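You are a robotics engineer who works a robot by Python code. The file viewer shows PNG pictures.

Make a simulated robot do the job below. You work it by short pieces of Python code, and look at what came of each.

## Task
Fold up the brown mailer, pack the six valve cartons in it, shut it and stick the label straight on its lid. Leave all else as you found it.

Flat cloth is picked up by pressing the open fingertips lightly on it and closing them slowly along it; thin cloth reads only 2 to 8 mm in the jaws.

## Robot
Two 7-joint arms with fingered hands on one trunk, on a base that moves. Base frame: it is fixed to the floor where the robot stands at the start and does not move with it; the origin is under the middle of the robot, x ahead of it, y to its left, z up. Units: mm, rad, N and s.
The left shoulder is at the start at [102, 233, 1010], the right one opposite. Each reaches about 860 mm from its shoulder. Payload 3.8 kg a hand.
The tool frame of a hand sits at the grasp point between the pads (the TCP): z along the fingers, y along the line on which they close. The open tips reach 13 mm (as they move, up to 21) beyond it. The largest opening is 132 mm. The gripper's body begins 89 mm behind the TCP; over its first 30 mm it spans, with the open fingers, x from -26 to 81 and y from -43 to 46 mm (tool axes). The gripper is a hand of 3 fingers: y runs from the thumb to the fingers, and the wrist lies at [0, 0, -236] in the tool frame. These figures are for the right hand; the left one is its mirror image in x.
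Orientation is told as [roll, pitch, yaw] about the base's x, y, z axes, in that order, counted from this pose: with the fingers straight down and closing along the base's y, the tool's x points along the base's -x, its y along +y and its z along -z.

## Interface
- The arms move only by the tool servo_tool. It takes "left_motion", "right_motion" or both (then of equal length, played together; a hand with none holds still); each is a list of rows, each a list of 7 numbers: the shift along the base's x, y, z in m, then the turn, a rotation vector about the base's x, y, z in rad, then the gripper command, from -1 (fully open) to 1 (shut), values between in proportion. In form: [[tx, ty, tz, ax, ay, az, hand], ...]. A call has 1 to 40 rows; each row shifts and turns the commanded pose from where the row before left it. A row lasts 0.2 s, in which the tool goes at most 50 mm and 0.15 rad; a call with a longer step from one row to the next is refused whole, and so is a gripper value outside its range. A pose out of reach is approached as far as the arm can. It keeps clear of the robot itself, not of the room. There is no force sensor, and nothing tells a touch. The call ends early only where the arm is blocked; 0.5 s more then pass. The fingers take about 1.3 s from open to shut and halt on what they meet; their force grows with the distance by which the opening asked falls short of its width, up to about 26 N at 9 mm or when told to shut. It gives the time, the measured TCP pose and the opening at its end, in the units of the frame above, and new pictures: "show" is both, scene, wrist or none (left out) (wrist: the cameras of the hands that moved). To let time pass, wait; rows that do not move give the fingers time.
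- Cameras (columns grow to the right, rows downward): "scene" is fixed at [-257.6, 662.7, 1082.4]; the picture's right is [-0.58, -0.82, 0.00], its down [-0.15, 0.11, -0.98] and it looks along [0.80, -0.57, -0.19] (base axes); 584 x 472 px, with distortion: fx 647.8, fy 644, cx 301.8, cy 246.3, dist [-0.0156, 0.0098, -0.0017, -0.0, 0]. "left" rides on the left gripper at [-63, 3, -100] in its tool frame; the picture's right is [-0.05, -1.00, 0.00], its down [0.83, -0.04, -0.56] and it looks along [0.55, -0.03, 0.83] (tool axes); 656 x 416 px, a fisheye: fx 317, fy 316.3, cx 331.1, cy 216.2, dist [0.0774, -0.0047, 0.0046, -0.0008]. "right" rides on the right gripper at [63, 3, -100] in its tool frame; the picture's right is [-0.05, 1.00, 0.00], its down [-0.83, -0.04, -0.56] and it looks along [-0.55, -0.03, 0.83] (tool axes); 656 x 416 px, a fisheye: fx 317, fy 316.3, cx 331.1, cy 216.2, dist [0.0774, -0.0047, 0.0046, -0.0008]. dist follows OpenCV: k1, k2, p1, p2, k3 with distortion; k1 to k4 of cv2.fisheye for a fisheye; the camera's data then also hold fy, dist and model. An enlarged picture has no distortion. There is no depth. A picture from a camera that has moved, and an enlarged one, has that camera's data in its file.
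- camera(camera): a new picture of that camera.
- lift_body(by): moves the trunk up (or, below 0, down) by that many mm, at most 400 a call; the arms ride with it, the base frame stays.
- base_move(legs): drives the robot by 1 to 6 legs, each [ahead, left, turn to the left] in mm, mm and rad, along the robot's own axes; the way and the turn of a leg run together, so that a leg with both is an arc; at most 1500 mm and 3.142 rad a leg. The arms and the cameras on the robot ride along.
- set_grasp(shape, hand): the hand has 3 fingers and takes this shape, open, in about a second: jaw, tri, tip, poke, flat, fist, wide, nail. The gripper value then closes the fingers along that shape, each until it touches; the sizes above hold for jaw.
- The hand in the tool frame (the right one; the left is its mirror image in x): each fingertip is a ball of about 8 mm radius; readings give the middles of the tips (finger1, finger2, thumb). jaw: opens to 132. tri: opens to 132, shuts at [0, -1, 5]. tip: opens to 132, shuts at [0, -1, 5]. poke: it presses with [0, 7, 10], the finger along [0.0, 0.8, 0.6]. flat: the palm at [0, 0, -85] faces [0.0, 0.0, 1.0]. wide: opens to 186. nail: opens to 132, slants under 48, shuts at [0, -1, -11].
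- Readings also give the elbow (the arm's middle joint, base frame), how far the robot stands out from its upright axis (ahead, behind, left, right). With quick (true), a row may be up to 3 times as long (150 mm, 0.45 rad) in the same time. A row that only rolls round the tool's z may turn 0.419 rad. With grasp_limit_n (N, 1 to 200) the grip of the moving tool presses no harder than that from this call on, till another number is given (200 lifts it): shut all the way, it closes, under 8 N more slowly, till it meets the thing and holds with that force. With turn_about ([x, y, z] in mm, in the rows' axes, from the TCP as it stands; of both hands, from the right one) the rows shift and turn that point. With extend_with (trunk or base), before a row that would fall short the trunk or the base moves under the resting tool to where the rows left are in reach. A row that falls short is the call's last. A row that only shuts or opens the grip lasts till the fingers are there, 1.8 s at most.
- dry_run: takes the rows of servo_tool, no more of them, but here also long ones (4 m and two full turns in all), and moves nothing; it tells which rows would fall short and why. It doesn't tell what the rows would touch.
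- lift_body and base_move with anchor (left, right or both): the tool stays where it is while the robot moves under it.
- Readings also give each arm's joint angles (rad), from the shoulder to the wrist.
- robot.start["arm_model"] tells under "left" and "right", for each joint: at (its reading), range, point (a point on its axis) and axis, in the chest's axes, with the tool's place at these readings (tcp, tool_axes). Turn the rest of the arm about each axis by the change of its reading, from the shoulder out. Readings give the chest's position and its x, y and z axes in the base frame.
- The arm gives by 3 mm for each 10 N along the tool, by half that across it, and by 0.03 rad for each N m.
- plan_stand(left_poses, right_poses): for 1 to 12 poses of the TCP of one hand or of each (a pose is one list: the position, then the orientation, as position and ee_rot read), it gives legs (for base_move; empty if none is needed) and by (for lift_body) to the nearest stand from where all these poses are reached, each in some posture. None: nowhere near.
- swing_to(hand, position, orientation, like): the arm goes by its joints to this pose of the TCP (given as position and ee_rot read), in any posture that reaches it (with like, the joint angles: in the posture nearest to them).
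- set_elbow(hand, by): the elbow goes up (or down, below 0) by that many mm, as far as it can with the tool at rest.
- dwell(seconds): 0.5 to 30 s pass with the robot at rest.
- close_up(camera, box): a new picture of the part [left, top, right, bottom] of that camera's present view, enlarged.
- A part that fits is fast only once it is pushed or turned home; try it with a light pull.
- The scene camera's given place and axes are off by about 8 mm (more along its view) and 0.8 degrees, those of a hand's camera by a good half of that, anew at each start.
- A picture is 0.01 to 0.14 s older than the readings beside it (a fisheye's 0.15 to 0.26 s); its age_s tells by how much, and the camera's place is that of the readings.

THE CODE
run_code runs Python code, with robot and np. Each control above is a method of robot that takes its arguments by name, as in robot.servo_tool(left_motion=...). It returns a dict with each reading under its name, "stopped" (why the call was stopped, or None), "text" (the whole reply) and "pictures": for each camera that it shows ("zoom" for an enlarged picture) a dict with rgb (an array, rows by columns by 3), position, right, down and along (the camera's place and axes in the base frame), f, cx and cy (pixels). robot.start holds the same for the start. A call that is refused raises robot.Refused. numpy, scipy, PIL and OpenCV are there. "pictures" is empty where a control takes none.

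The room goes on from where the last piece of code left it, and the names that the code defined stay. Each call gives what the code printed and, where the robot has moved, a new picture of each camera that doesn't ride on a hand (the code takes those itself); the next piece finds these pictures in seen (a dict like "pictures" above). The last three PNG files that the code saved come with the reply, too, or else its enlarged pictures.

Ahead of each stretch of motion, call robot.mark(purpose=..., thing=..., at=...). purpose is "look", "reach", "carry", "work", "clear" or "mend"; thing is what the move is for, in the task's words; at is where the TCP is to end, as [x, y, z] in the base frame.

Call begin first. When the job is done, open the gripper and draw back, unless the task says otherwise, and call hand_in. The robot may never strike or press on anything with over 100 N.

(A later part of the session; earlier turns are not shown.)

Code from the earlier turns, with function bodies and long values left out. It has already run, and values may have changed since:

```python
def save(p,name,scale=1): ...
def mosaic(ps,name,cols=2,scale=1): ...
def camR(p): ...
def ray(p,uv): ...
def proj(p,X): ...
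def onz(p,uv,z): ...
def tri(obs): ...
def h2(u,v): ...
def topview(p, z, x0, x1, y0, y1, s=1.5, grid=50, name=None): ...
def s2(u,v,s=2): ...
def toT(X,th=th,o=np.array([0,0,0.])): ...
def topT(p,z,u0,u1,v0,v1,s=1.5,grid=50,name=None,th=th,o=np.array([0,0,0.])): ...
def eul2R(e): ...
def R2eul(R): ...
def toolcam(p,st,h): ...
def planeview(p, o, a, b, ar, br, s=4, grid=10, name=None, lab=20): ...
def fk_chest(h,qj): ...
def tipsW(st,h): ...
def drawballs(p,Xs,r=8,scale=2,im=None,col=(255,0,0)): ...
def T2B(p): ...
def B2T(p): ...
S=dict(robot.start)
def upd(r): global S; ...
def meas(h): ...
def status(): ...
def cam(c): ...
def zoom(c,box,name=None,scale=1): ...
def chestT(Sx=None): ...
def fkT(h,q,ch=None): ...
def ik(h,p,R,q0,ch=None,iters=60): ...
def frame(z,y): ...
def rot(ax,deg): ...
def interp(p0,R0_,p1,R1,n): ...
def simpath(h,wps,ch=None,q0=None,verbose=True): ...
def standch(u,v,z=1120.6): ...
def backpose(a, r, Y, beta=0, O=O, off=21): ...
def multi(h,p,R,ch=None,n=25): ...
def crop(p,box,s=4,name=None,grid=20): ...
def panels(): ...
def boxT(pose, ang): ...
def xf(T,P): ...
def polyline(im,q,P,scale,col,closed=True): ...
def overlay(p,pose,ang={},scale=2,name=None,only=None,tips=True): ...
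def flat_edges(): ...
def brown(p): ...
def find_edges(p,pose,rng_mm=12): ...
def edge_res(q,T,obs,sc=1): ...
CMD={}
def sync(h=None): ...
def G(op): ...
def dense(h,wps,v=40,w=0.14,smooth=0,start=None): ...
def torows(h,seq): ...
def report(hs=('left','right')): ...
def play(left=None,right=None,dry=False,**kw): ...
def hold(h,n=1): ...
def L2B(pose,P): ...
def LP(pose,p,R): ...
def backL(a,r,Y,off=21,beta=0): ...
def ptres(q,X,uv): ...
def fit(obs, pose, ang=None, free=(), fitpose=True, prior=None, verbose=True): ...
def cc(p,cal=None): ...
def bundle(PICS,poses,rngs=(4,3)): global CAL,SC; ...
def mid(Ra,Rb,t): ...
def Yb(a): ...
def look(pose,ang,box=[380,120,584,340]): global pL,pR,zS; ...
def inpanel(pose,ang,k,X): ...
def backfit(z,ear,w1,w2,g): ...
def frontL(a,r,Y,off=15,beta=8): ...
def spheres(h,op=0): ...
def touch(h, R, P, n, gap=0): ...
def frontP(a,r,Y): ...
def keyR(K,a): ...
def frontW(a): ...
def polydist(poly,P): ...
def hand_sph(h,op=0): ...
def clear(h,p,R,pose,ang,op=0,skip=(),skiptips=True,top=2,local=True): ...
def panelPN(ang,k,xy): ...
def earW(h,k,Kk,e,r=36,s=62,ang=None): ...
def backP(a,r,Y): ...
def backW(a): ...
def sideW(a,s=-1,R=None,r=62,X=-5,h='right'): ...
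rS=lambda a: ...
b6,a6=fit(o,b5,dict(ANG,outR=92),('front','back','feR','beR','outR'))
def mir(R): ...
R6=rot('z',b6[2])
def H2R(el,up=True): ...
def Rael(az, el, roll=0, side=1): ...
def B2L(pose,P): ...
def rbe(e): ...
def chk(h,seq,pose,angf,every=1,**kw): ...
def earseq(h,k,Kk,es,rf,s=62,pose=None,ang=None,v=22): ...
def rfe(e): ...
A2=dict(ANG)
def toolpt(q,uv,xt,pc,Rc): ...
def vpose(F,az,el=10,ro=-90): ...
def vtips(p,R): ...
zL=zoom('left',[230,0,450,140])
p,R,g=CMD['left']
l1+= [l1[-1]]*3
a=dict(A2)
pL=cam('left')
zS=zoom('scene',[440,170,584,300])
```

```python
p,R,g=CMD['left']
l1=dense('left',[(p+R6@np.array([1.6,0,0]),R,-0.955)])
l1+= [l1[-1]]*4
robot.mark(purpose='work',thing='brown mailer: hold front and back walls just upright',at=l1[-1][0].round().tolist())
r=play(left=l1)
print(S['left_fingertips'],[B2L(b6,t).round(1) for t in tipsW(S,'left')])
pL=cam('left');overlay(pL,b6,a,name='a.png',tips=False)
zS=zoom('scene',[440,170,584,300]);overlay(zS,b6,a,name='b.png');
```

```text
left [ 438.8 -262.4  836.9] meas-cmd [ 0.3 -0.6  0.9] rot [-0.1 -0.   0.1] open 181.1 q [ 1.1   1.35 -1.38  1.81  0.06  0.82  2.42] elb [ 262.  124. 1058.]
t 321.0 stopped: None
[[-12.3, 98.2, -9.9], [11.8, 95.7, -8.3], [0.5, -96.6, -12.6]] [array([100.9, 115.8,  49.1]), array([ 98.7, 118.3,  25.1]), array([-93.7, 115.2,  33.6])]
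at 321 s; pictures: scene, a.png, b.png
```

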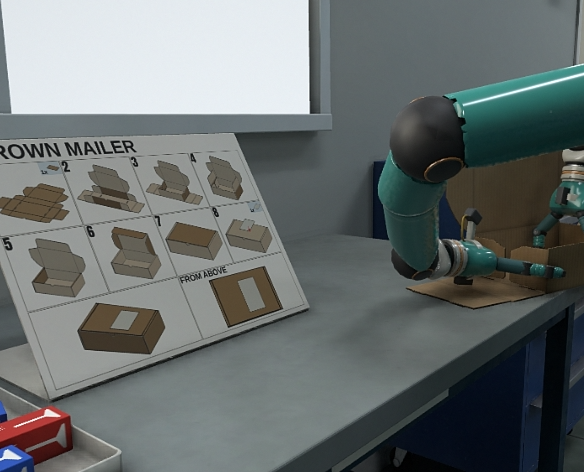

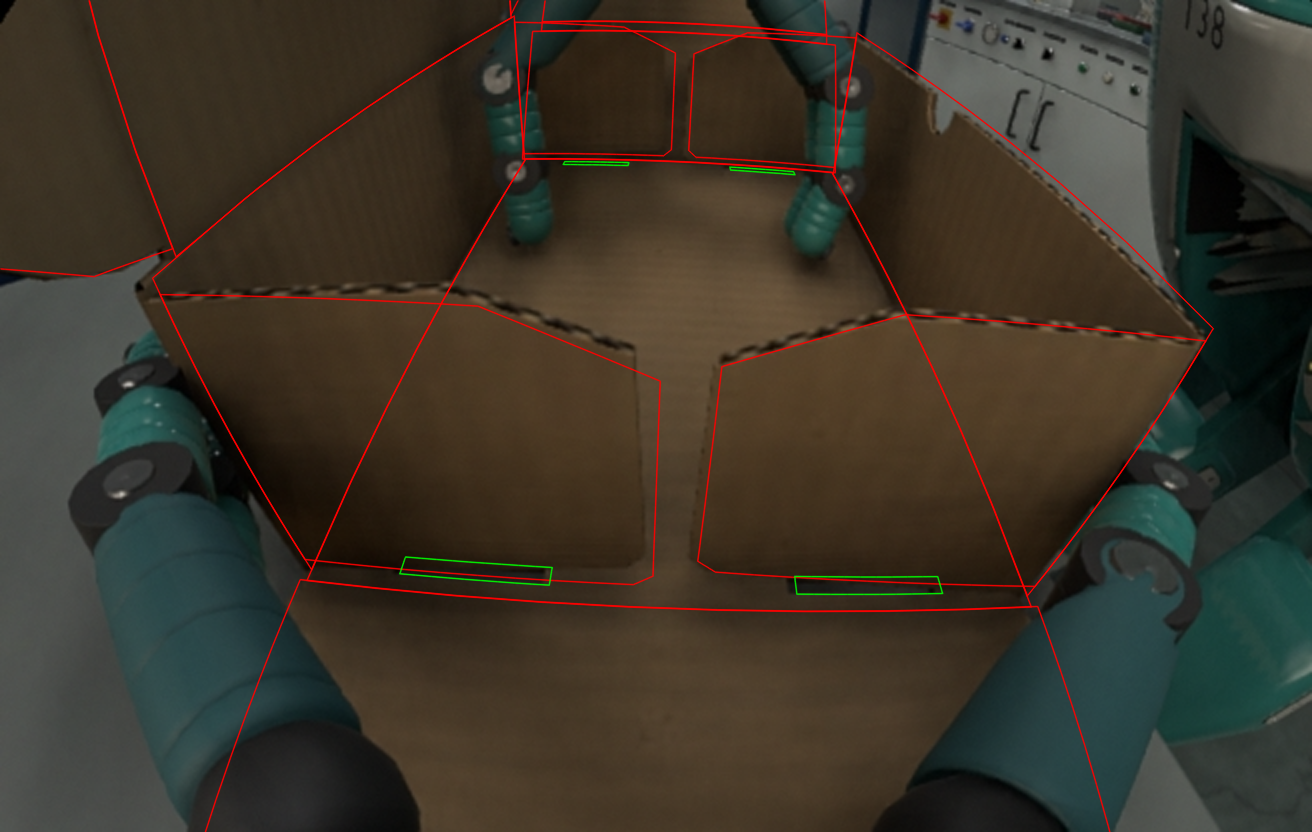

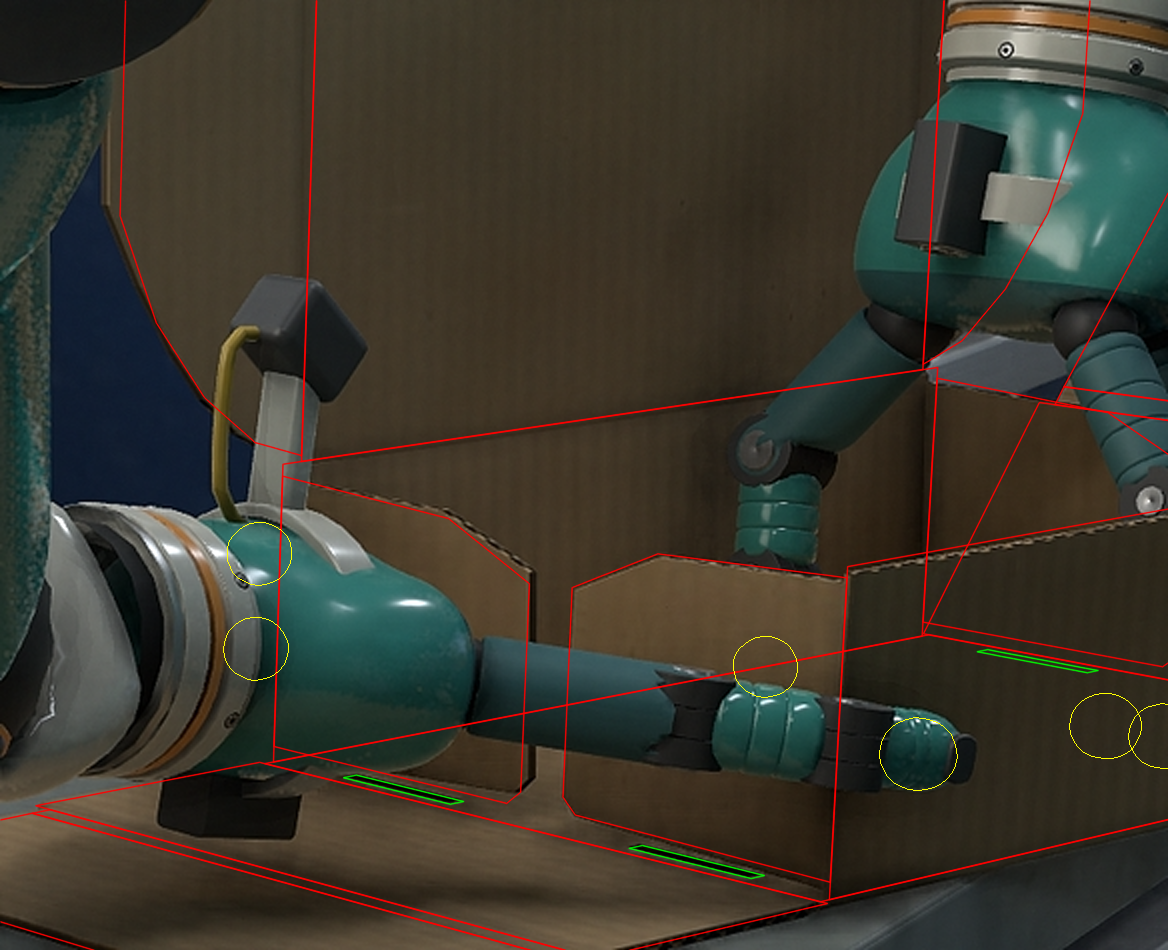

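```python
def rollW(al,ph,s=-1,X=15,d=50,zt=30,elmin=20,op0=84,gap=None,cam_back=False):
    # fingers on inner wall, thumb on outer wall; returns local TCP, R, opening
    a,f=np.radians(al),np.radians(ph)
    dr=lambda t: np.array([-np.cos(t),np.sin(t)])
    nn=lambda t: np.array([-np.sin(t),-np.cos(t)])
    O=np.array([0,-1.5]);H2=O+76.5*dr(a)+6*dr(a+f/2)
    F=H2+d*dr(a+f)+(9+np.interp(ph,[45,110],[2,0]))*nn(a+f)
    gp=np.interp(ph,[60,140],[3.5,0]) if gap is None else gap
    Tt=O+(zt+1.5)*dr(a)+(9.5+gp)*nn(a)
    v=F-Tt;el=np.degrees(np.arctan2(v[0],v[1]));op=np.linalg.norm(v)-17
    if el<elmin: el=elmin;op=op0
    e=np.radians(el);yv=np.array([np.sin(e),np.cos(e)]);zv=np.array([np.cos(e),-np.sin(e)])
    c=F-yv*(op+17)/2-4.5*zv
    R=frame([0,-s*zv[0],zv[1]],[0,-s*yv[0],yv[1]])
    return np.array([X,s*(131-c[0]),c[1]]),R,op,el
A3=dict(A2);A3.update(back=87.3,front=90,feL=93,beL=91)
steps=[(46,0),(60,0),(75,0),(90,0),(90,20),(90,40),(90,60),(90,80),(90,100),(90,120),(90,140),(90,160),(90,170),(90,180)]
for al,ph in steps:
    p,R,op,el=rollW(al,ph);a=dict(A3);a.update(outR=max(al,53),topR=ph/2,inR=ph/2)
    print(al,ph,p.round(),'op %.0f el %.0f'%(op,el),clear('right',p,R,b6,a,op=op,skiptips=('inR','outR','feR','beR'),top=3))
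Rc=R6.T@CMD['right'][1];ps,Rs_,ops,_=rollW(46,0)
wr=[(*LP(b6,(-2,-34,60),Rc),None,28),(*LP(b6,(-2,-85,145),mid(Rc,Rs_,.17)),G(84)),(*LP(b6,(0,-190,200),mid(Rc,Rs_,.45)),G(84)),(*LP(b6,(8,-285,160),mid(Rc,Rs_,.75)),G(84)),(*LP(b6,(15,-285,70),Rs_),G(84)),(*LP(b6,ps,Rs_),G(84),25)]
r1=dense('right',wr,smooth=2)
chk('right',r1,b6,A3,skiptips=('base',))
q=simpath('right',wr+[LP(b6,*rollW(*s)[:2]) for s in steps[3::2]])
```

```text
46 0 [  15. -252.   40.] op 84 el 20 [(24, 'inR', 'dip1'), (45, 'topR', 'tip1'), (71, 'outR', 'dip1')]
60 0 [  15. -228.   62.] op 84 el 20 [(10, 'inR', 'dip1'), (41, 'topR', 'tip1'), (63, 'wR', 'tip2')]
75 0 [  15. -197.   78.] op 84 el 20 [(15, 'inR', 'dip2'), (41, 'topR', 'tip1'), (54, 'wR', 'tip2')]
90 0 [  15. -164.   85.] op 84 el 20 [(18, 'inR', 'dip2'), (41, 'topR', 'tip2'), (49, 'table', 'tipT')]
90 20 [  15. -145.   86.] op 84 el 20 [(21, 'inR', 'dip2'), (37, 'outR', 'dipT'), (38, 'base', 'tipT')]
90 40 [  15. -129.   80.] op 87 el 22 [(21, 'inR', 'dip1'), (24, 'outR', 'dipT'), (25, 'base', 'tipT')]
90 60 [  15. -121.   75.] op 83 el 33 [(20, 'inR', 'dip2'), (23, 'outR', 'dipT'), (25, 'base', 'tipT')]
90 80 [  15. -115.   67.] op 76 el 43 [(18, 'inR', 'dip2'), (21, 'outR', 'dipT'), (24, 'beR', 'dipT')]
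90 100 [  15. -112.   58.] op 66 el 54 [(16, 'inR', 'dip1'), (18, 'outR', 'dipT'), (21, 'beR', 'dipT')]
90 120 [  15. -112.   49.] op 53 el 64 [(15, 'inR', 'dip2'), (16, 'outR', 'dipT'), (19, 'beR', 'dipT')]
90 140 [  15. -115.   42.] op 39 el 75 [(13, 'outR', 'dipT'), (14, 'inR', 'dip1'), (16, 'beR', 'dipT')]
90 160 [  15. -120.   36.] op 24 el 87 [(11, 'outR', 'dipT'), (14, 'beR', 'dipT'), (14, 'inR', 'dip2')]
90 170 [  15. -124.   33.] op 16 el 94 [(10, 'outR', 'dipT'), (13, 'beR', 'dipT'), (14, 'inR', 'dip1')]
90 180 [  15. -127.   32.] op 8 el 102 [(7, 'outR', 'dipT'), (10, 'beR', 'dipT'), (14, 'inR', 'dip1')]
0 [ -2. -32.  34.] [(15, 'front', 'dip1'), (17, 'back', 'pipT')]
1 [ -2. -39.  61.] [(15, 'front', 'dip1'), (18, 'lid', 'pipT')]
2 [ -2. -52.  88.] [(18, 'lid', 'pipT'), (22, 'front', 'tip1')]
3 [ -2. -69. 116.] [(19, 'lid', 'pipT'), (31, 'wR', 'pipT')]
4 [ -2. -88. 140.] [(20, 'lid', 'pipT'), (20, 'wR', 'pipT')]
5 [  -1. -112.  158.] [(21, 'wR', 'pipT'), (29, 'lid', 'dipT+')]
6 [  -1. -138.  172.] [(22, 'wR', 'pipT'), (47, 'lid', 'tipT+')]
7 [  -0. -164.  185.] [(32, 'wR', 'dipT+'), (47, 'inR', 'tipT+')]
8 [   1. -189.  191.] [(31, 'inR', 'tipT'), (48, 'wR', 'tipT+')]
9 [   2. -214.  189.] [(21, 'inR', 'tipT'), (64, 'wR', 'tipT')]
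10 [   4. -238.  180.] [(26, 'inR', 'tipT'), (83, 'wR', 'tipT')]
11 [   6. -260.  169.] [(44, 'inR', 'tipT'), (101, 'wR', 'tip2')]
12 [   8. -276.  155.] [(61, 'inR', 'tipT'), (102, 'wR', 'tip2')]
13 [  10. -284.  137.] [(52, 'inR', 'tip1'), (101, 'wR', 'tip2')]
14 [  12. -285.  115.] [(38, 'inR', 'tip2'), (98, 'wR', 'tip2')]
15 [  13. -284.   93.] [(27, 'inR', 'tip2'), (93, 'wR', 'tip2')]
16 [  14. -279.   73.] [(23, 'inR', 'tip1'), (84, 'topR', 'tip1')]
17 [  15. -268.   56.] [(21, 'inR', 'tip1'), (65, 'topR', 'tip1')]
18 [  15. -252.   40.] [(18, 'inR', 'tip1'), (45, 'topR', 'tip1')]
[ 427. -401.  863.] q [ 1.54  0.81 -1.09  2.1  -1.72  1.45  1.63] err 0 elb [ 405. -755. 1061.] wr [ 430. -459. 1093.]
[ 425. -452.  948.] q [ 1.57  1.1  -0.93  2.14 -1.34  1.38  1.67] err 0 elb [ 370. -826. 1112.] wr [ 452. -543. 1165.]
[ 422. -557. 1003.] q [ 1.31  1.54 -0.73  2.07 -0.83  1.27  1.51] err 0 elb [ 258. -917. 1149.] wr [ 466. -705. 1182.]
[ 426. -653.  963.] q [ 0.89  1.8  -0.76  1.89 -0.36  1.17  1.17] err 0 elb [ 182. -941. 1176.] wr [ 453. -851. 1089.]
[ 433. -653.  873.] q [ 0.69  1.65 -0.88  1.8  -0.13  1.01  1.09] err 0 elb [ 184. -946. 1120.] wr [ 423. -875.  954.]
[ 434. -620.  844.] q [ 0.71  1.55 -0.92  1.82 -0.21  0.91  1.11] err 0 elb [ 195. -942. 1089.] wr [ 424. -842.  924.]
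[ 438. -532.  888.] q [ 0.9   1.51 -0.96  2.04 -0.33  0.66  1.37] err 0 elb [ 222. -933. 1091.] wr [ 428. -753.  969.]
[ 440. -497.  883.] q [ 1.02  1.45 -1.06  2.09 -0.45  0.54  1.51] err 0 elb [ 245. -923. 1083.] wr [ 430. -716.  972.]
[ 441. -483.  870.] q [ 1.62  1.44 -1.57  2.21 -1.1   0.46  2.31] err 0 elb [ 298. -893. 1153.] wr [ 433. -655. 1032.]
[ 441. -480.  853.] q [ 1.88  1.26 -1.7   2.22 -1.52  0.74  2.91] err 0 elb [ 349. -845. 1181.] wr [ 436. -583. 1065.]
[ 440. -488.  839.] q [ 1.89  1.02 -1.6   2.13 -1.6   1.21  2.98] err 32 elb [ 397. -782. 1166.] wr [ 440. -501. 1075.]
[ 440. -495.  835.] q [ 1.99  0.84 -1.7   2.03 -1.55  1.38  2.98] err 46 elb [ 420. -724. 1179.] wr [ 442. -448. 1067.]
at 321 s; pictures: none, as the robot has not moved
```

```python
for st in [(90,60),(90,120),(90,160),(90,180)]:
    p,R=LP(b6,*rollW(*st)[:2])
    print(st)
    o=multi('right',p,R,n=30)
    o.sort(key=lambda a:a[2][2])
    for m,q,e in o[::max(1,len(o)//6)]: print('  ',round(m,2),q.round(2),e.round())
wr2=[(*LP(b6,*rollW(*s)[:2]),G(rollW(*s)[2])) for s in steps[1:]]
r2=dense('right',wr2,start=r1[-1]);print(len(r1),len(r2))
r=play(right=r1+r2,dry=True)
```

```text
(90, 60)
   0.26 [ 0.57  0.38  0.15  2.13 -1.74  1.75  2.35] [ 199. -738.  823.]
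   0.39 [ 0.55  0.57  0.03  2.13  1.51 -1.54 -0.77] [ 199. -790.  848.]
   0.38 [ 0.57  0.83 -0.15  2.13  1.64 -1.27 -0.77] [ 205. -850.  897.]
   0.37 [ 0.72  1.2  -0.5   2.14 -1.26  0.86  2.29] [ 228. -907.  997.]
   0.37 [ 0.9   1.35 -0.77  2.15  2.05 -0.67 -0.96] [ 245. -917. 1051.]
   0.36 [ 1.09  1.43 -1.03  2.16 -0.94  0.55  2.05] [ 258. -917. 1088.]
   0.35 [ 1.43  1.49 -1.45  2.16 -0.66  0.43  1.8 ] [ 275. -909. 1133.]
   0.06 [ 2.1   1.38 -2.3   2.15 -2.8  -0.37 -2.28] [ 316. -866. 1216.]
(90, 120)
   0.15 [ 0.86  0.62 -0.29  2.19 -1.95  1.85  2.74] [ 288. -774.  889.]
   0.27 [ 0.9   0.73 -0.38  2.19  1.26 -1.73 -0.36] [ 296. -799.  914.]
   0.15 [ 1.04  0.97 -0.62  2.2  -1.76  1.45  2.86] [ 313. -842.  982.]
   0.31 [ 1.09  1.03 -0.7   2.2   1.41 -1.38 -0.27] [ 317. -850. 1002.]
   0.31 [ 1.1   1.04 -0.71  2.2   1.41 -1.36 -0.27] [ 318. -851. 1005.]
   0.3 [ 1.31  1.18 -1.    2.21  1.49 -1.14 -0.24] [ 330. -863. 1067.]
   0.3 [ 2.18  1.2  -2.08  2.21  1.73 -0.52 -0.27] [ 357. -815. 1236.]
(90, 160)
   0.2 [ 1.28  0.82 -0.85  2.12  1.28 -1.81 -0.1 ] [ 371. -782.  999.]
   0.21 [ 1.29  0.82 -0.85  2.12  1.29 -1.8  -0.09] [ 371. -782. 1001.]
   0.22 [ 1.29  0.83 -0.86  2.12  1.29 -1.79 -0.09] [ 372. -783. 1003.]
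   0.22 [ 1.29  0.83 -0.86  2.12  1.29 -1.79 -0.09] [ 372. -783. 1003.]
   0.24 [ 1.31  0.84 -0.88  2.12  1.3  -1.77 -0.09] [ 373. -785. 1008.]
   0.27 [ 1.34  0.86 -0.92  2.12  1.32 -1.74 -0.08] [ 375. -787. 1017.]
   0.28 [ 1.35  0.87 -0.93  2.12  1.32 -1.72 -0.07] [ 376. -788. 1021.]
   0.33 [ 1.39  0.89 -0.99  2.12  1.35 -1.67 -0.06] [ 379. -791. 1036.]
   0.39 [ 1.49  0.94 -1.11  2.13  1.39 -1.57 -0.04] [ 385. -794. 1064.]
   0.39 [ 2.15  0.98 -1.91  2.13  1.63 -0.98 -0.01] [ 397. -755. 1226.]
   0.39 [ 2.28  0.93 -2.07  2.12  1.7  -0.85 -0.02] [ 395. -734. 1256.]
(90, 180)
   0.17 [ 1.54  0.78 -1.16  2.03  1.37 -1.84  0.03] [ 407. -745. 1054.]
   0.17 [ 1.54  0.78 -1.16  2.03  1.37 -1.84  0.03] [ 408. -745. 1054.]
   0.17 [ 1.54  0.78 -1.16  2.03  1.37 -1.83  0.03] [ 408. -745. 1055.]
   0.18 [ 1.55  0.78 -1.17  2.03  1.37 -1.83  0.03] [ 408. -745. 1056.]
   0.38 [ 1.74  0.83 -1.4   2.03  1.48 -1.63  0.06] [ 417. -743. 1112.]
19 19
38 rows; dry: right hand would fall short: row 38 (row 38: joint 6, 7 at its end (1 is at the shoulder); short by 3.0 mm and 0.122 rad; another posture of the arm reaches the last pose; with extend_with the robot looks for a place from which the rows are in reach)
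right fingertips at the last pose, as now bent (base frame): [[431.0, -444.0, 819.0], [455.0, -445.0, 818.0], [439.0, -549.0, 841.0]]
at 321 s; pictures: scene
```

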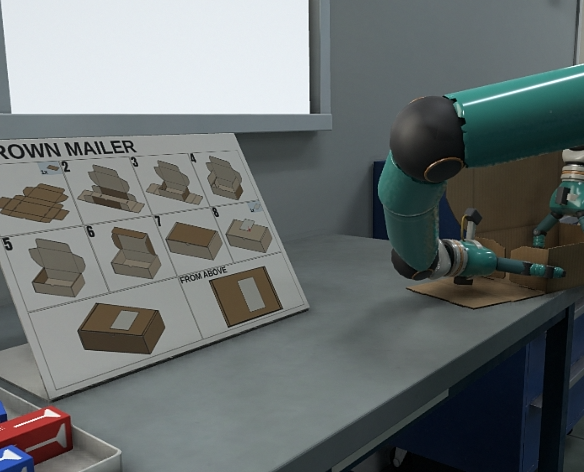

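```python
RW=dict(d=46,zt=29.5,op0=82)
def rollseq(h,pose,steps,s,v=25,**kw):
    out=[]
    for st in steps:
        p,R,op,el=rollW(*st,s=s,**kw);out.append((*LP(pose,p,R),G(op),v))
    return out
for st in steps: 
    p,R,op,el=rollW(*st,**RW);print(st,p.round(),round(op),round(el))
Rc=R6.T@CMD['right'][1];ps,Rs_,ops,_=rollW(46,0,**RW)
wr=[(*LP(b6,(-2,-34,60),Rc),None,28),(*LP(b6,(-3,-85,148),mid(Rc,Rs_,.17)),G(82)),(*LP(b6,(-2,-190,208),mid(Rc,Rs_,.45)),G(82)),(*LP(b6,(6,-288,165),mid(Rc,Rs_,.75)),G(82)),(*LP(b6,(15,-288,70),Rs_),G(82)),(*LP(b6,ps,Rs_),G(82),25)]
r1=dense('right',wr,smooth=2)
r2=dense('right',rollseq('right',b6,steps[1:],-1,**RW),start=r1[-1])
r=play(right=r1+r2,dry=True)
```

```text
(46, 0) [  15. -249.   38.] 82 20
(60, 0) [  15. -226.   59.] 82 20
(75, 0) [  15. -196.   75.] 82 20
(90, 0) [  15. -163.   82.] 82 20
(90, 20) [  15. -146.   83.] 82 20
(90, 40) [  15. -130.   78.] 83 21
(90, 60) [  15. -123.   73.] 80 31
(90, 80) [  15. -117.   66.] 73 41
(90, 100) [  15. -114.   58.] 64 51
(90, 120) [  15. -114.   50.] 52 61
(90, 140) [  15. -116.   43.] 38 71
(90, 160) [  15. -121.   37.] 23 81
(90, 170) [  15. -125.   35.] 15 86
(90, 180) [  15. -128.   34.] 8 91
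41 rows; dry: every row is in reach
right fingertips at the last pose, as now bent (base frame): [[432.0, -443.0, 830.0], [455.0, -444.0, 829.0], [439.0, -550.0, 832.0]]
at 321 s; pictures: scene
```

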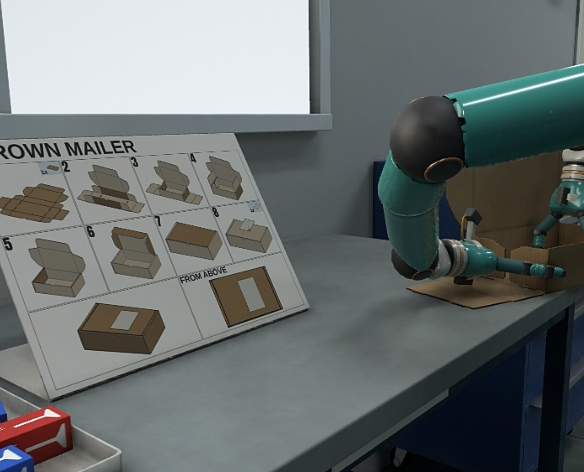

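```python
robot.mark(purpose='reach',thing='brown mailer: right side wall',at=r1[-1][0].round().tolist())
r=play(right=r1)
report(['left'])
look(b6,A3,box=[440,150,584,310])
```

```text
right [ 434.9 -617.5  839.9] meas-cmd [ 0.5 -0.2 -1.7] rot [0.2 0.2 0.3] open 81.7 q [ 0.35  1.26 -0.3   1.79 -0.68  1.06  1.5 ] elb [ 151. -932.  999.]
t 326.0 stopped: None
left [ 439.1 -262.2  835.4] meas-cmd [ 0.6 -0.4 -0.6] rot [-0.2  0.1 -0.2] open 179.2 q [ 1.1   1.35 -1.38  1.81  0.06  0.82  2.42] elb [ 263.  121. 1057.]
t 326.0 stopped: None
at 326 s; pictures: scene, a.png, b.png
```

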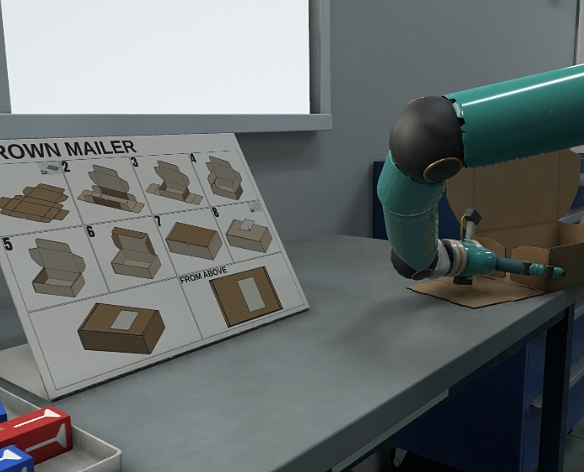

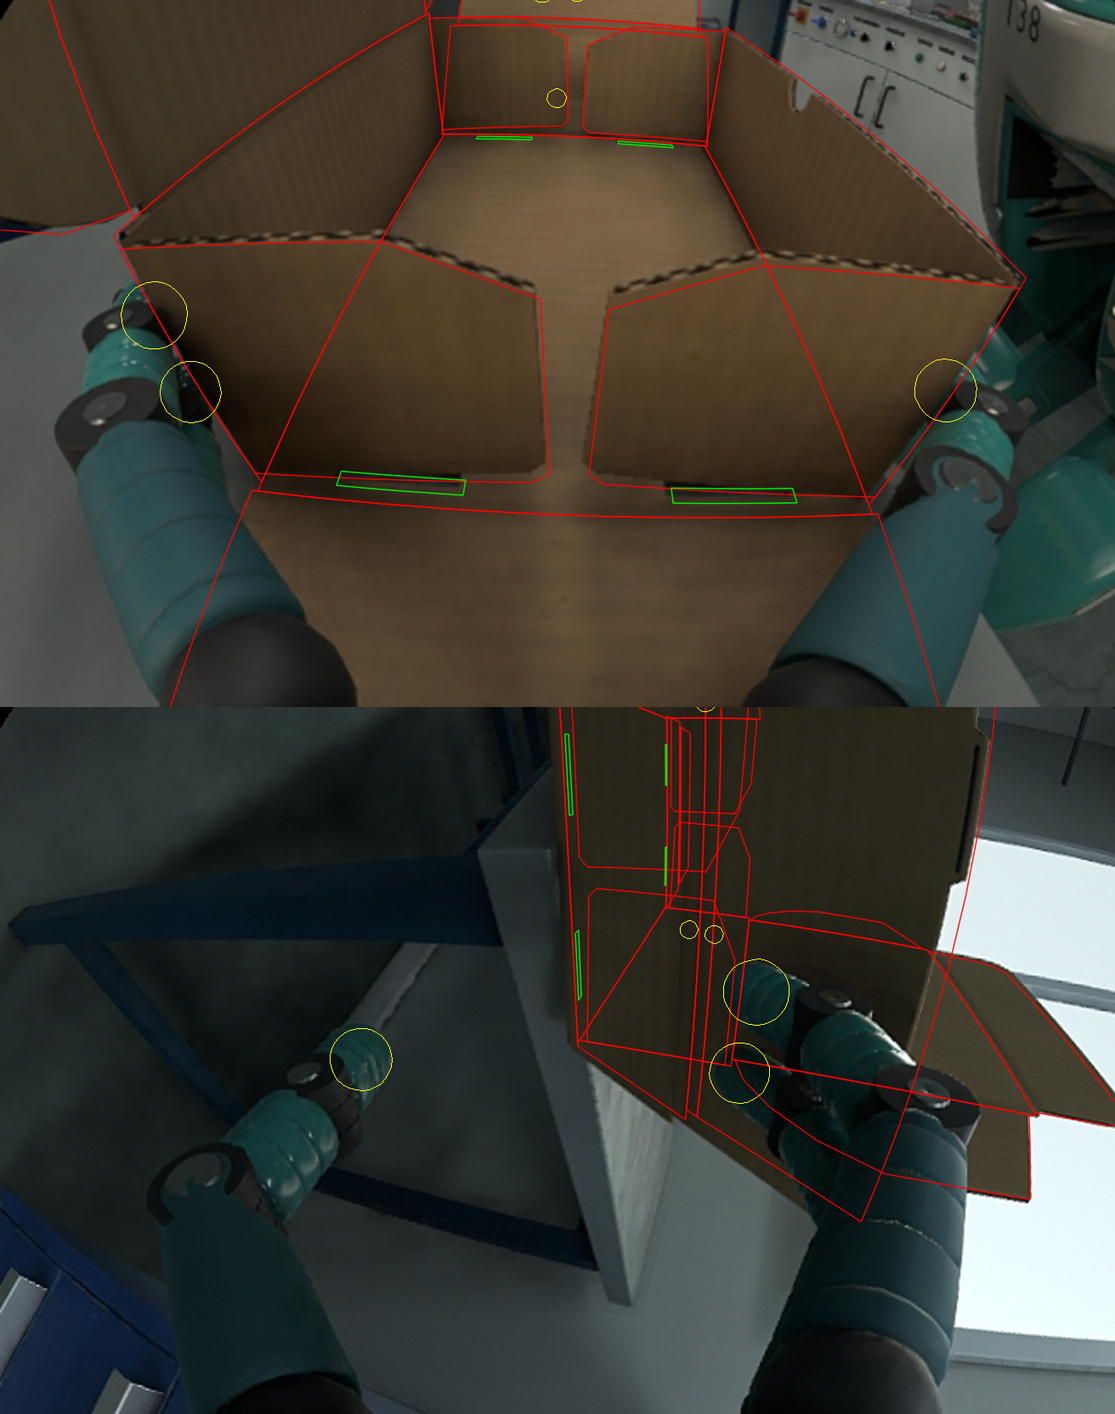

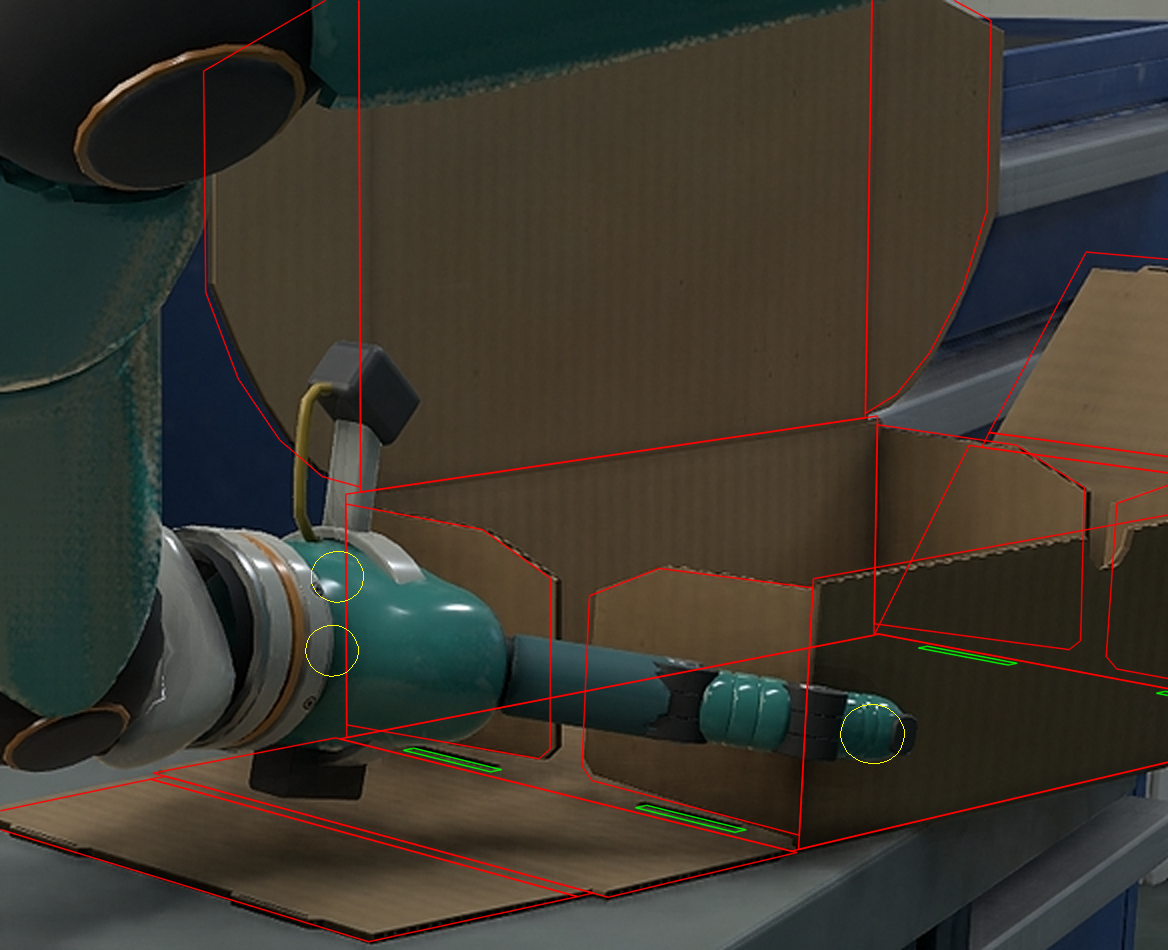

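```python
st1=[(60,0),(75,0),(90,0),(90,20),(90,40),(90,60),(90,80),(90,100)]
r2=dense('right',rollseq('right',b6,st1,-1,v=18,**RW));print(len(r2))
robot.mark(purpose='work',thing='brown mailer: raise right side wall and roll its inner wall over',at=r2[-1][0].round().tolist())
r=play(right=r2)
report(['left'])
a=dict(A3);a.update(back=88.5,outR=90,topR=50,inR=50)
look(b6,a,box=[440,150,584,310])
```

```text
14
right [ 441.5 -482.   861. ] meas-cmd [ 0.9 -0.2 -0.6] rot [ 0.5  0.  -0. ] open 66.6 q [ 1.14  1.28 -0.89  2.21 -1.52  0.91  2.68] elb [ 294. -894. 1062.]
t 329.3 stopped: None
left [ 439.1 -261.7  835.4] meas-cmd [ 0.6  0.1 -0.6] rot [-0.2  0.1 -0.1] open 179.6 q [ 1.1   1.35 -1.38  1.81  0.06  0.82  2.42] elb [ 262.  130. 1060.]
t 329.3 stopped: None
at 329 s; pictures: scene, a.png, b.png
```

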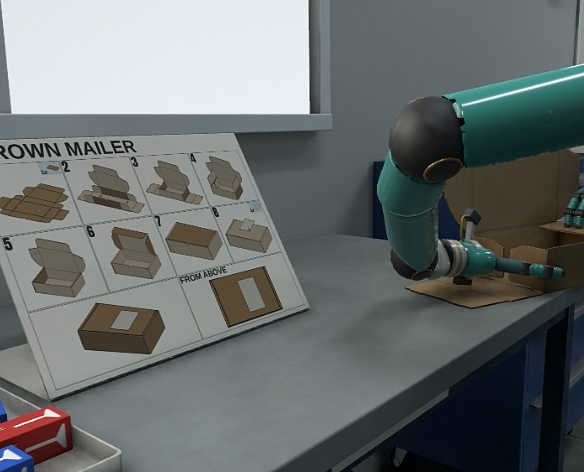

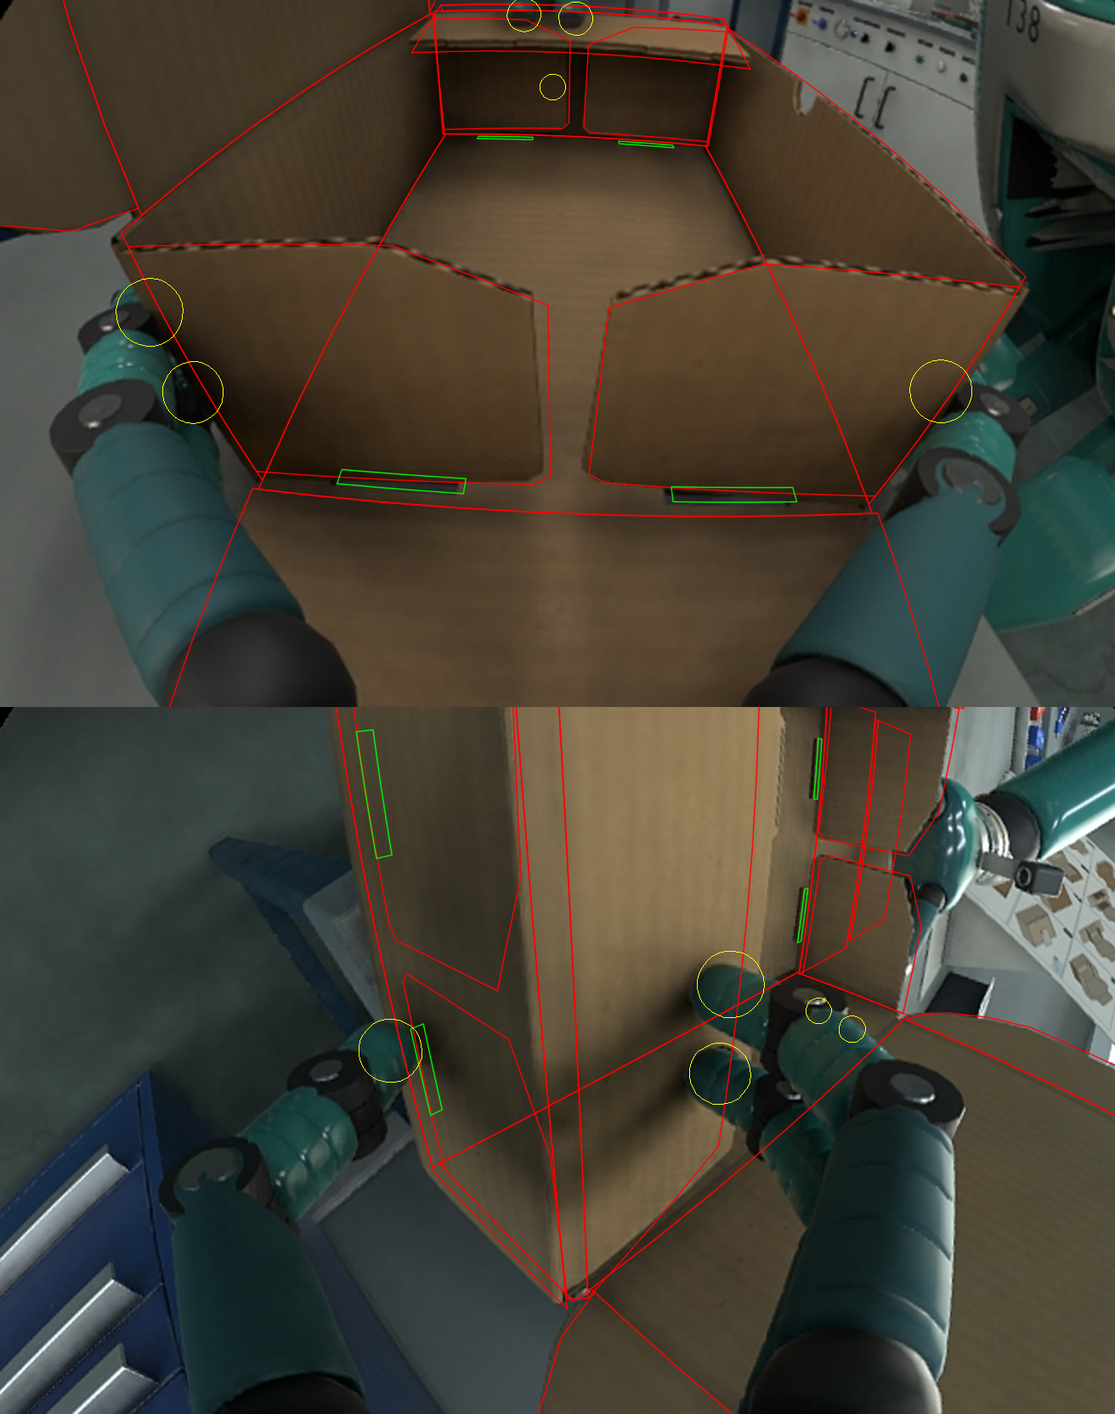

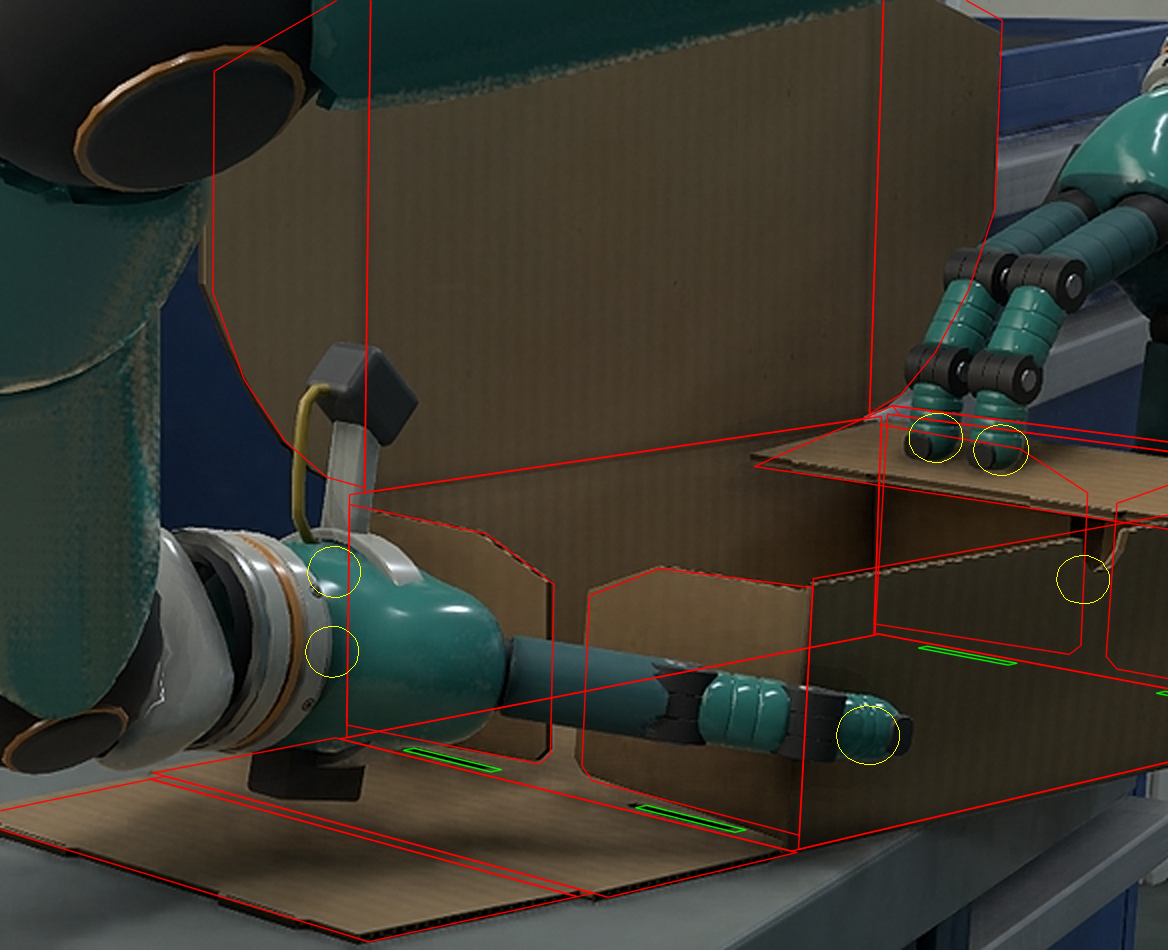

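```python
st2=[(90,115),(90,130),(90,145),(90,158),(90,170),(90,180)]
r2=dense('right',rollseq('right',b6,st2,-1,v=18,**RW));print(len(r2))
r2+=[(r2[-1][0],r2[-1][1],1.0)]
robot.mark(purpose='work',thing='brown mailer: press right inner wall out against the ears',at=r2[-1][0].round().tolist())
r=play(right=r2)
report(['left']);print(S['right_fingertips'])
a=dict(A3);a.update(back=88,outR=90,topR=90,inR=90)
look(b6,a,box=[440,150,584,310])
zL=zoom('left',[240,0,440,120]);save(zL,'c.png',1.6)
```

```text
6
right [ 441.5 -497.8  834.8] meas-cmd [ 1.6 -1.6 -2.2] rot [ 0.4  0.2 -0.1] open 32.9 q [ 1.22  0.72 -0.76  2.1  -1.94  1.98  3.01] elb [ 369. -766.  967.]
t 331.6 stopped: None
left [ 439.1 -262.4  835.4] meas-cmd [ 0.6 -0.6 -0.6] rot [-0.1  0.  -0.4] open 182.5 q [ 1.1   1.35 -1.38  1.81  0.06  0.82  2.42] elb [ 266.  128. 1060.]
t 331.6 stopped: None
[[13.0, 23.8, 2.9], [-11.6, 23.8, 5.5], [0.9, -22.1, 3.6]]
at 332 s; pictures: scene, a.png, b.png, c.png
```

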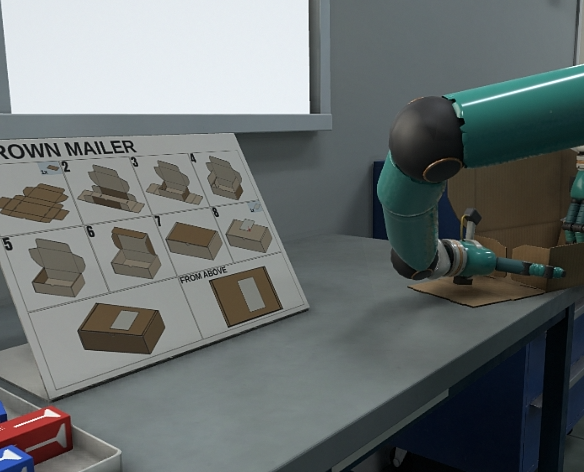

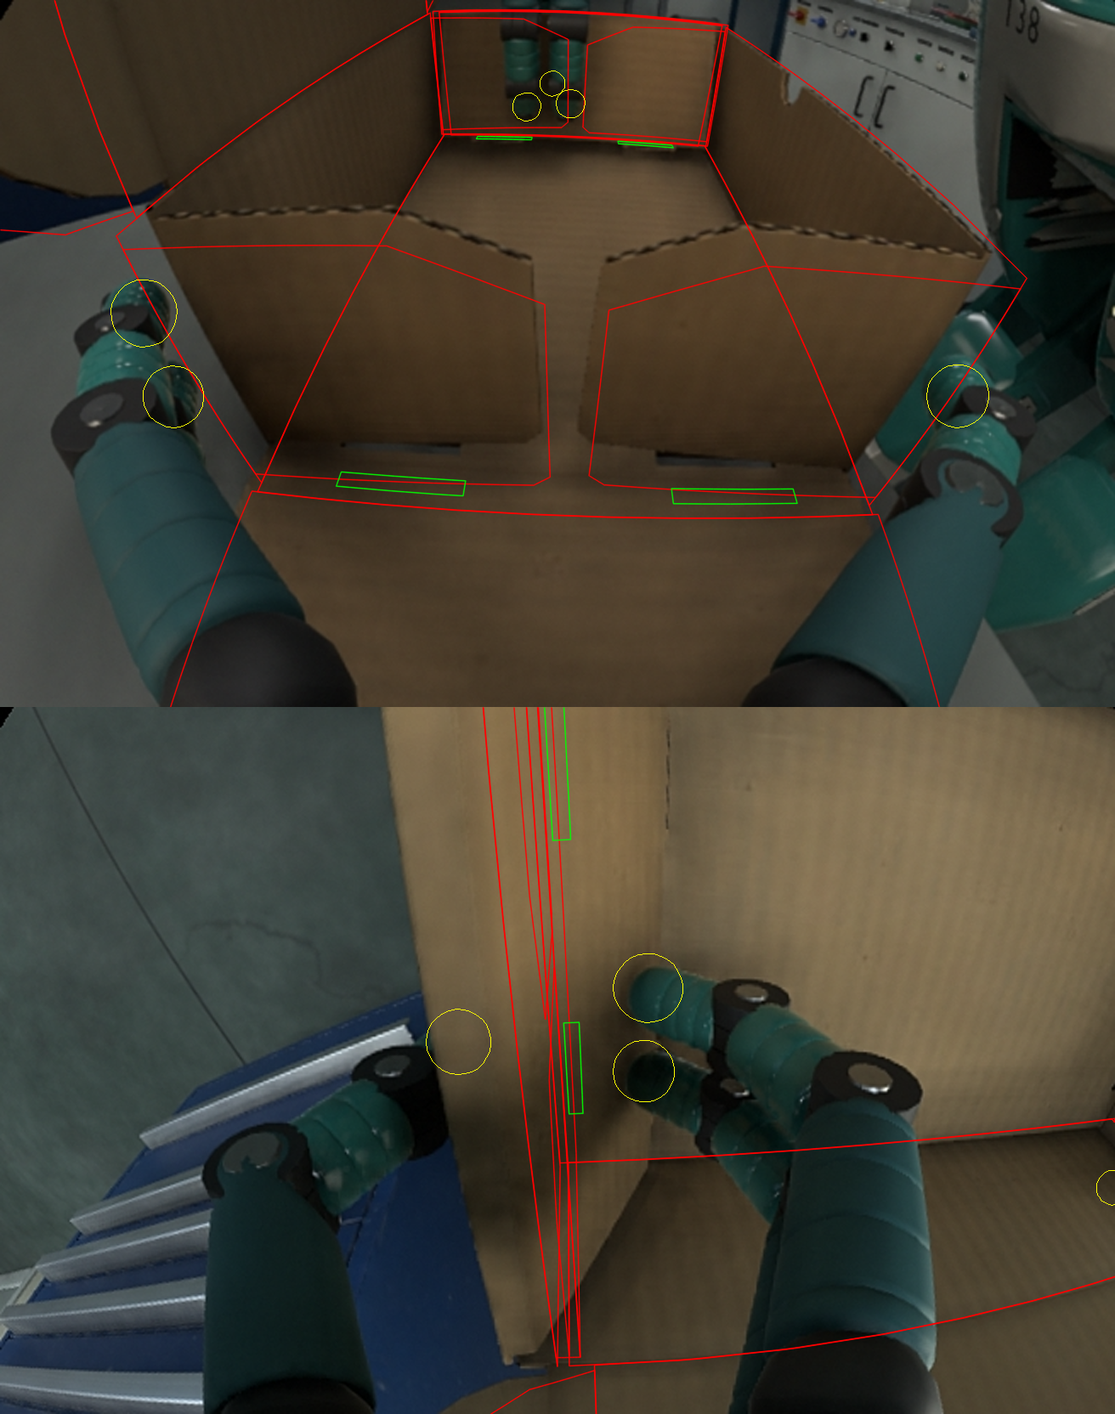

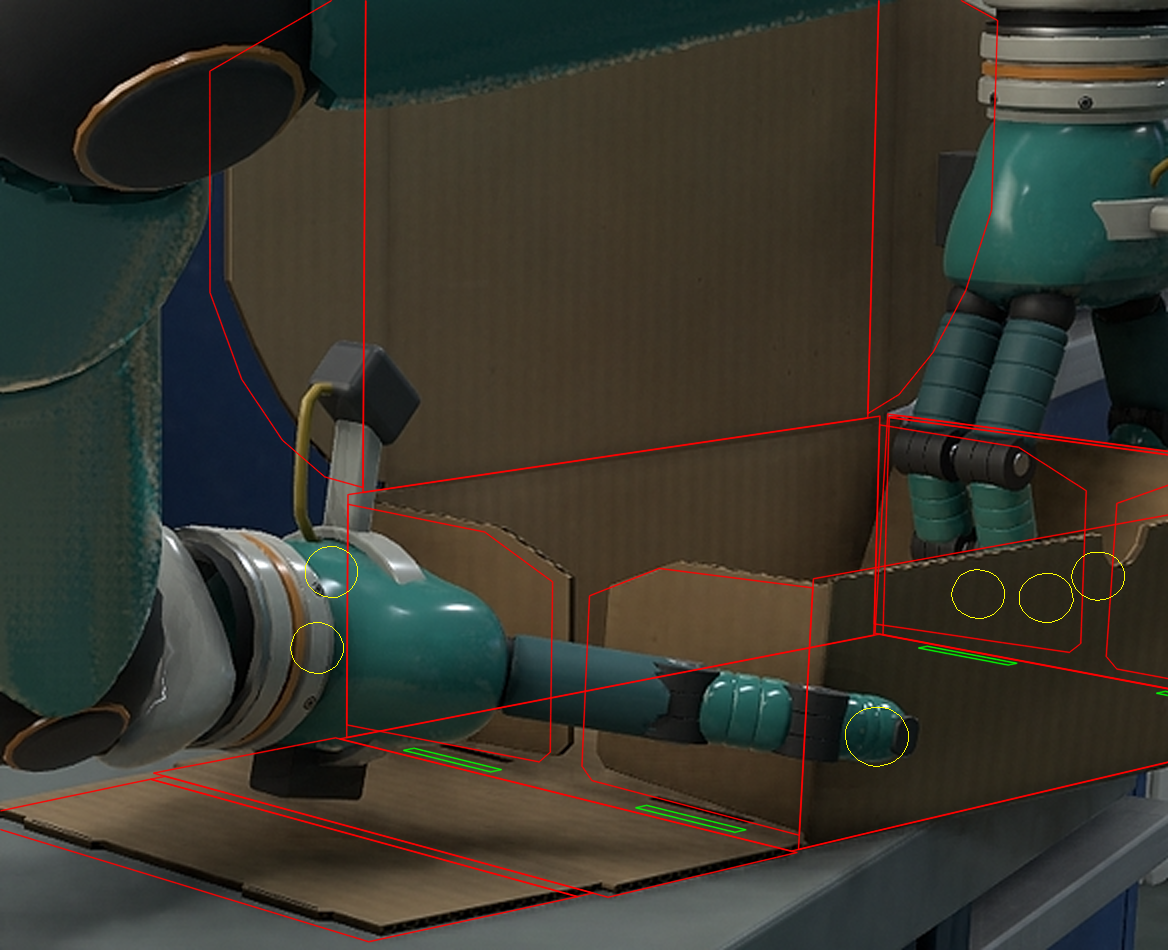

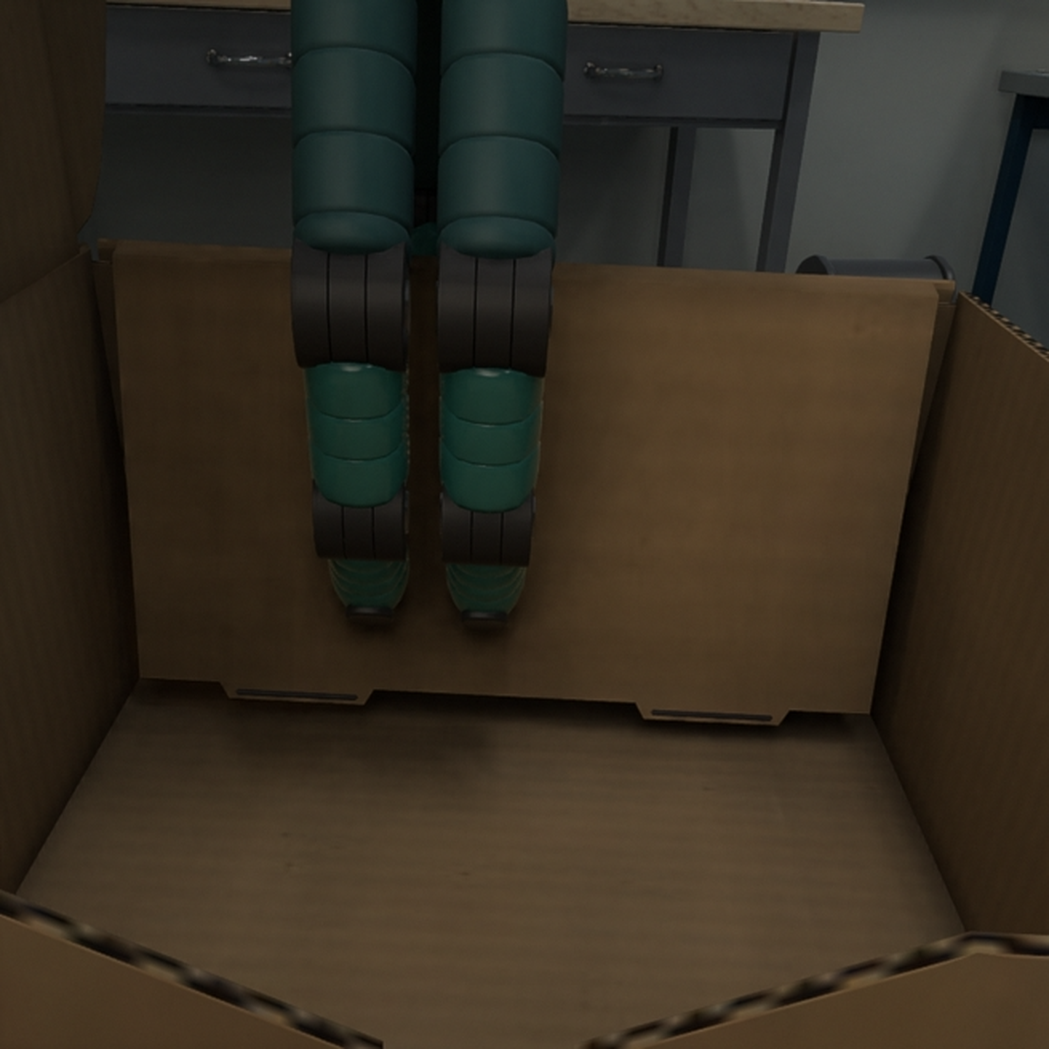

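```python
upd(robot.dwell(seconds=1.0));report();print(S['right_fingertips'],S['left_fingertips'])
pR=cam('right');pL=cam('left');overlay(pR,b6,a,name='a.png');overlay(pL,b6,a,name='b.png')
zL=zoom('left',[240,0,440,120]);save(zL,'c.png',1.6)
```

```text
left [ 439.2 -262.2  835.4] meas-cmd [ 0.7 -0.4 -0.6] rot [-0.1  0.  -0.4] open 182.5 q [ 1.1   1.35 -1.38  1.81  0.06  0.82  2.42] elb [ 266.  128. 1060.]
right [ 441.5 -497.3  834.7] meas-cmd [ 1.6 -1.1 -2.3] rot [ 0.5  0.2 -0. ] open 23.1 q [ 1.21  0.72 -0.75  2.1  -1.94  1.97  3.01] elb [ 369. -766.  967.]
t 332.9 stopped: None
[[11.7, 19.2, 4.2], [-11.7, 18.9, 3.5], [-0.7, -17.1, 3.2]] [[-12.3, 99.7, -10.4], [12.0, 99.9, -11.0], [-0.2, -100.6, -14.2]]
at 333 s; pictures: scene, a.png, b.png, c.png
```

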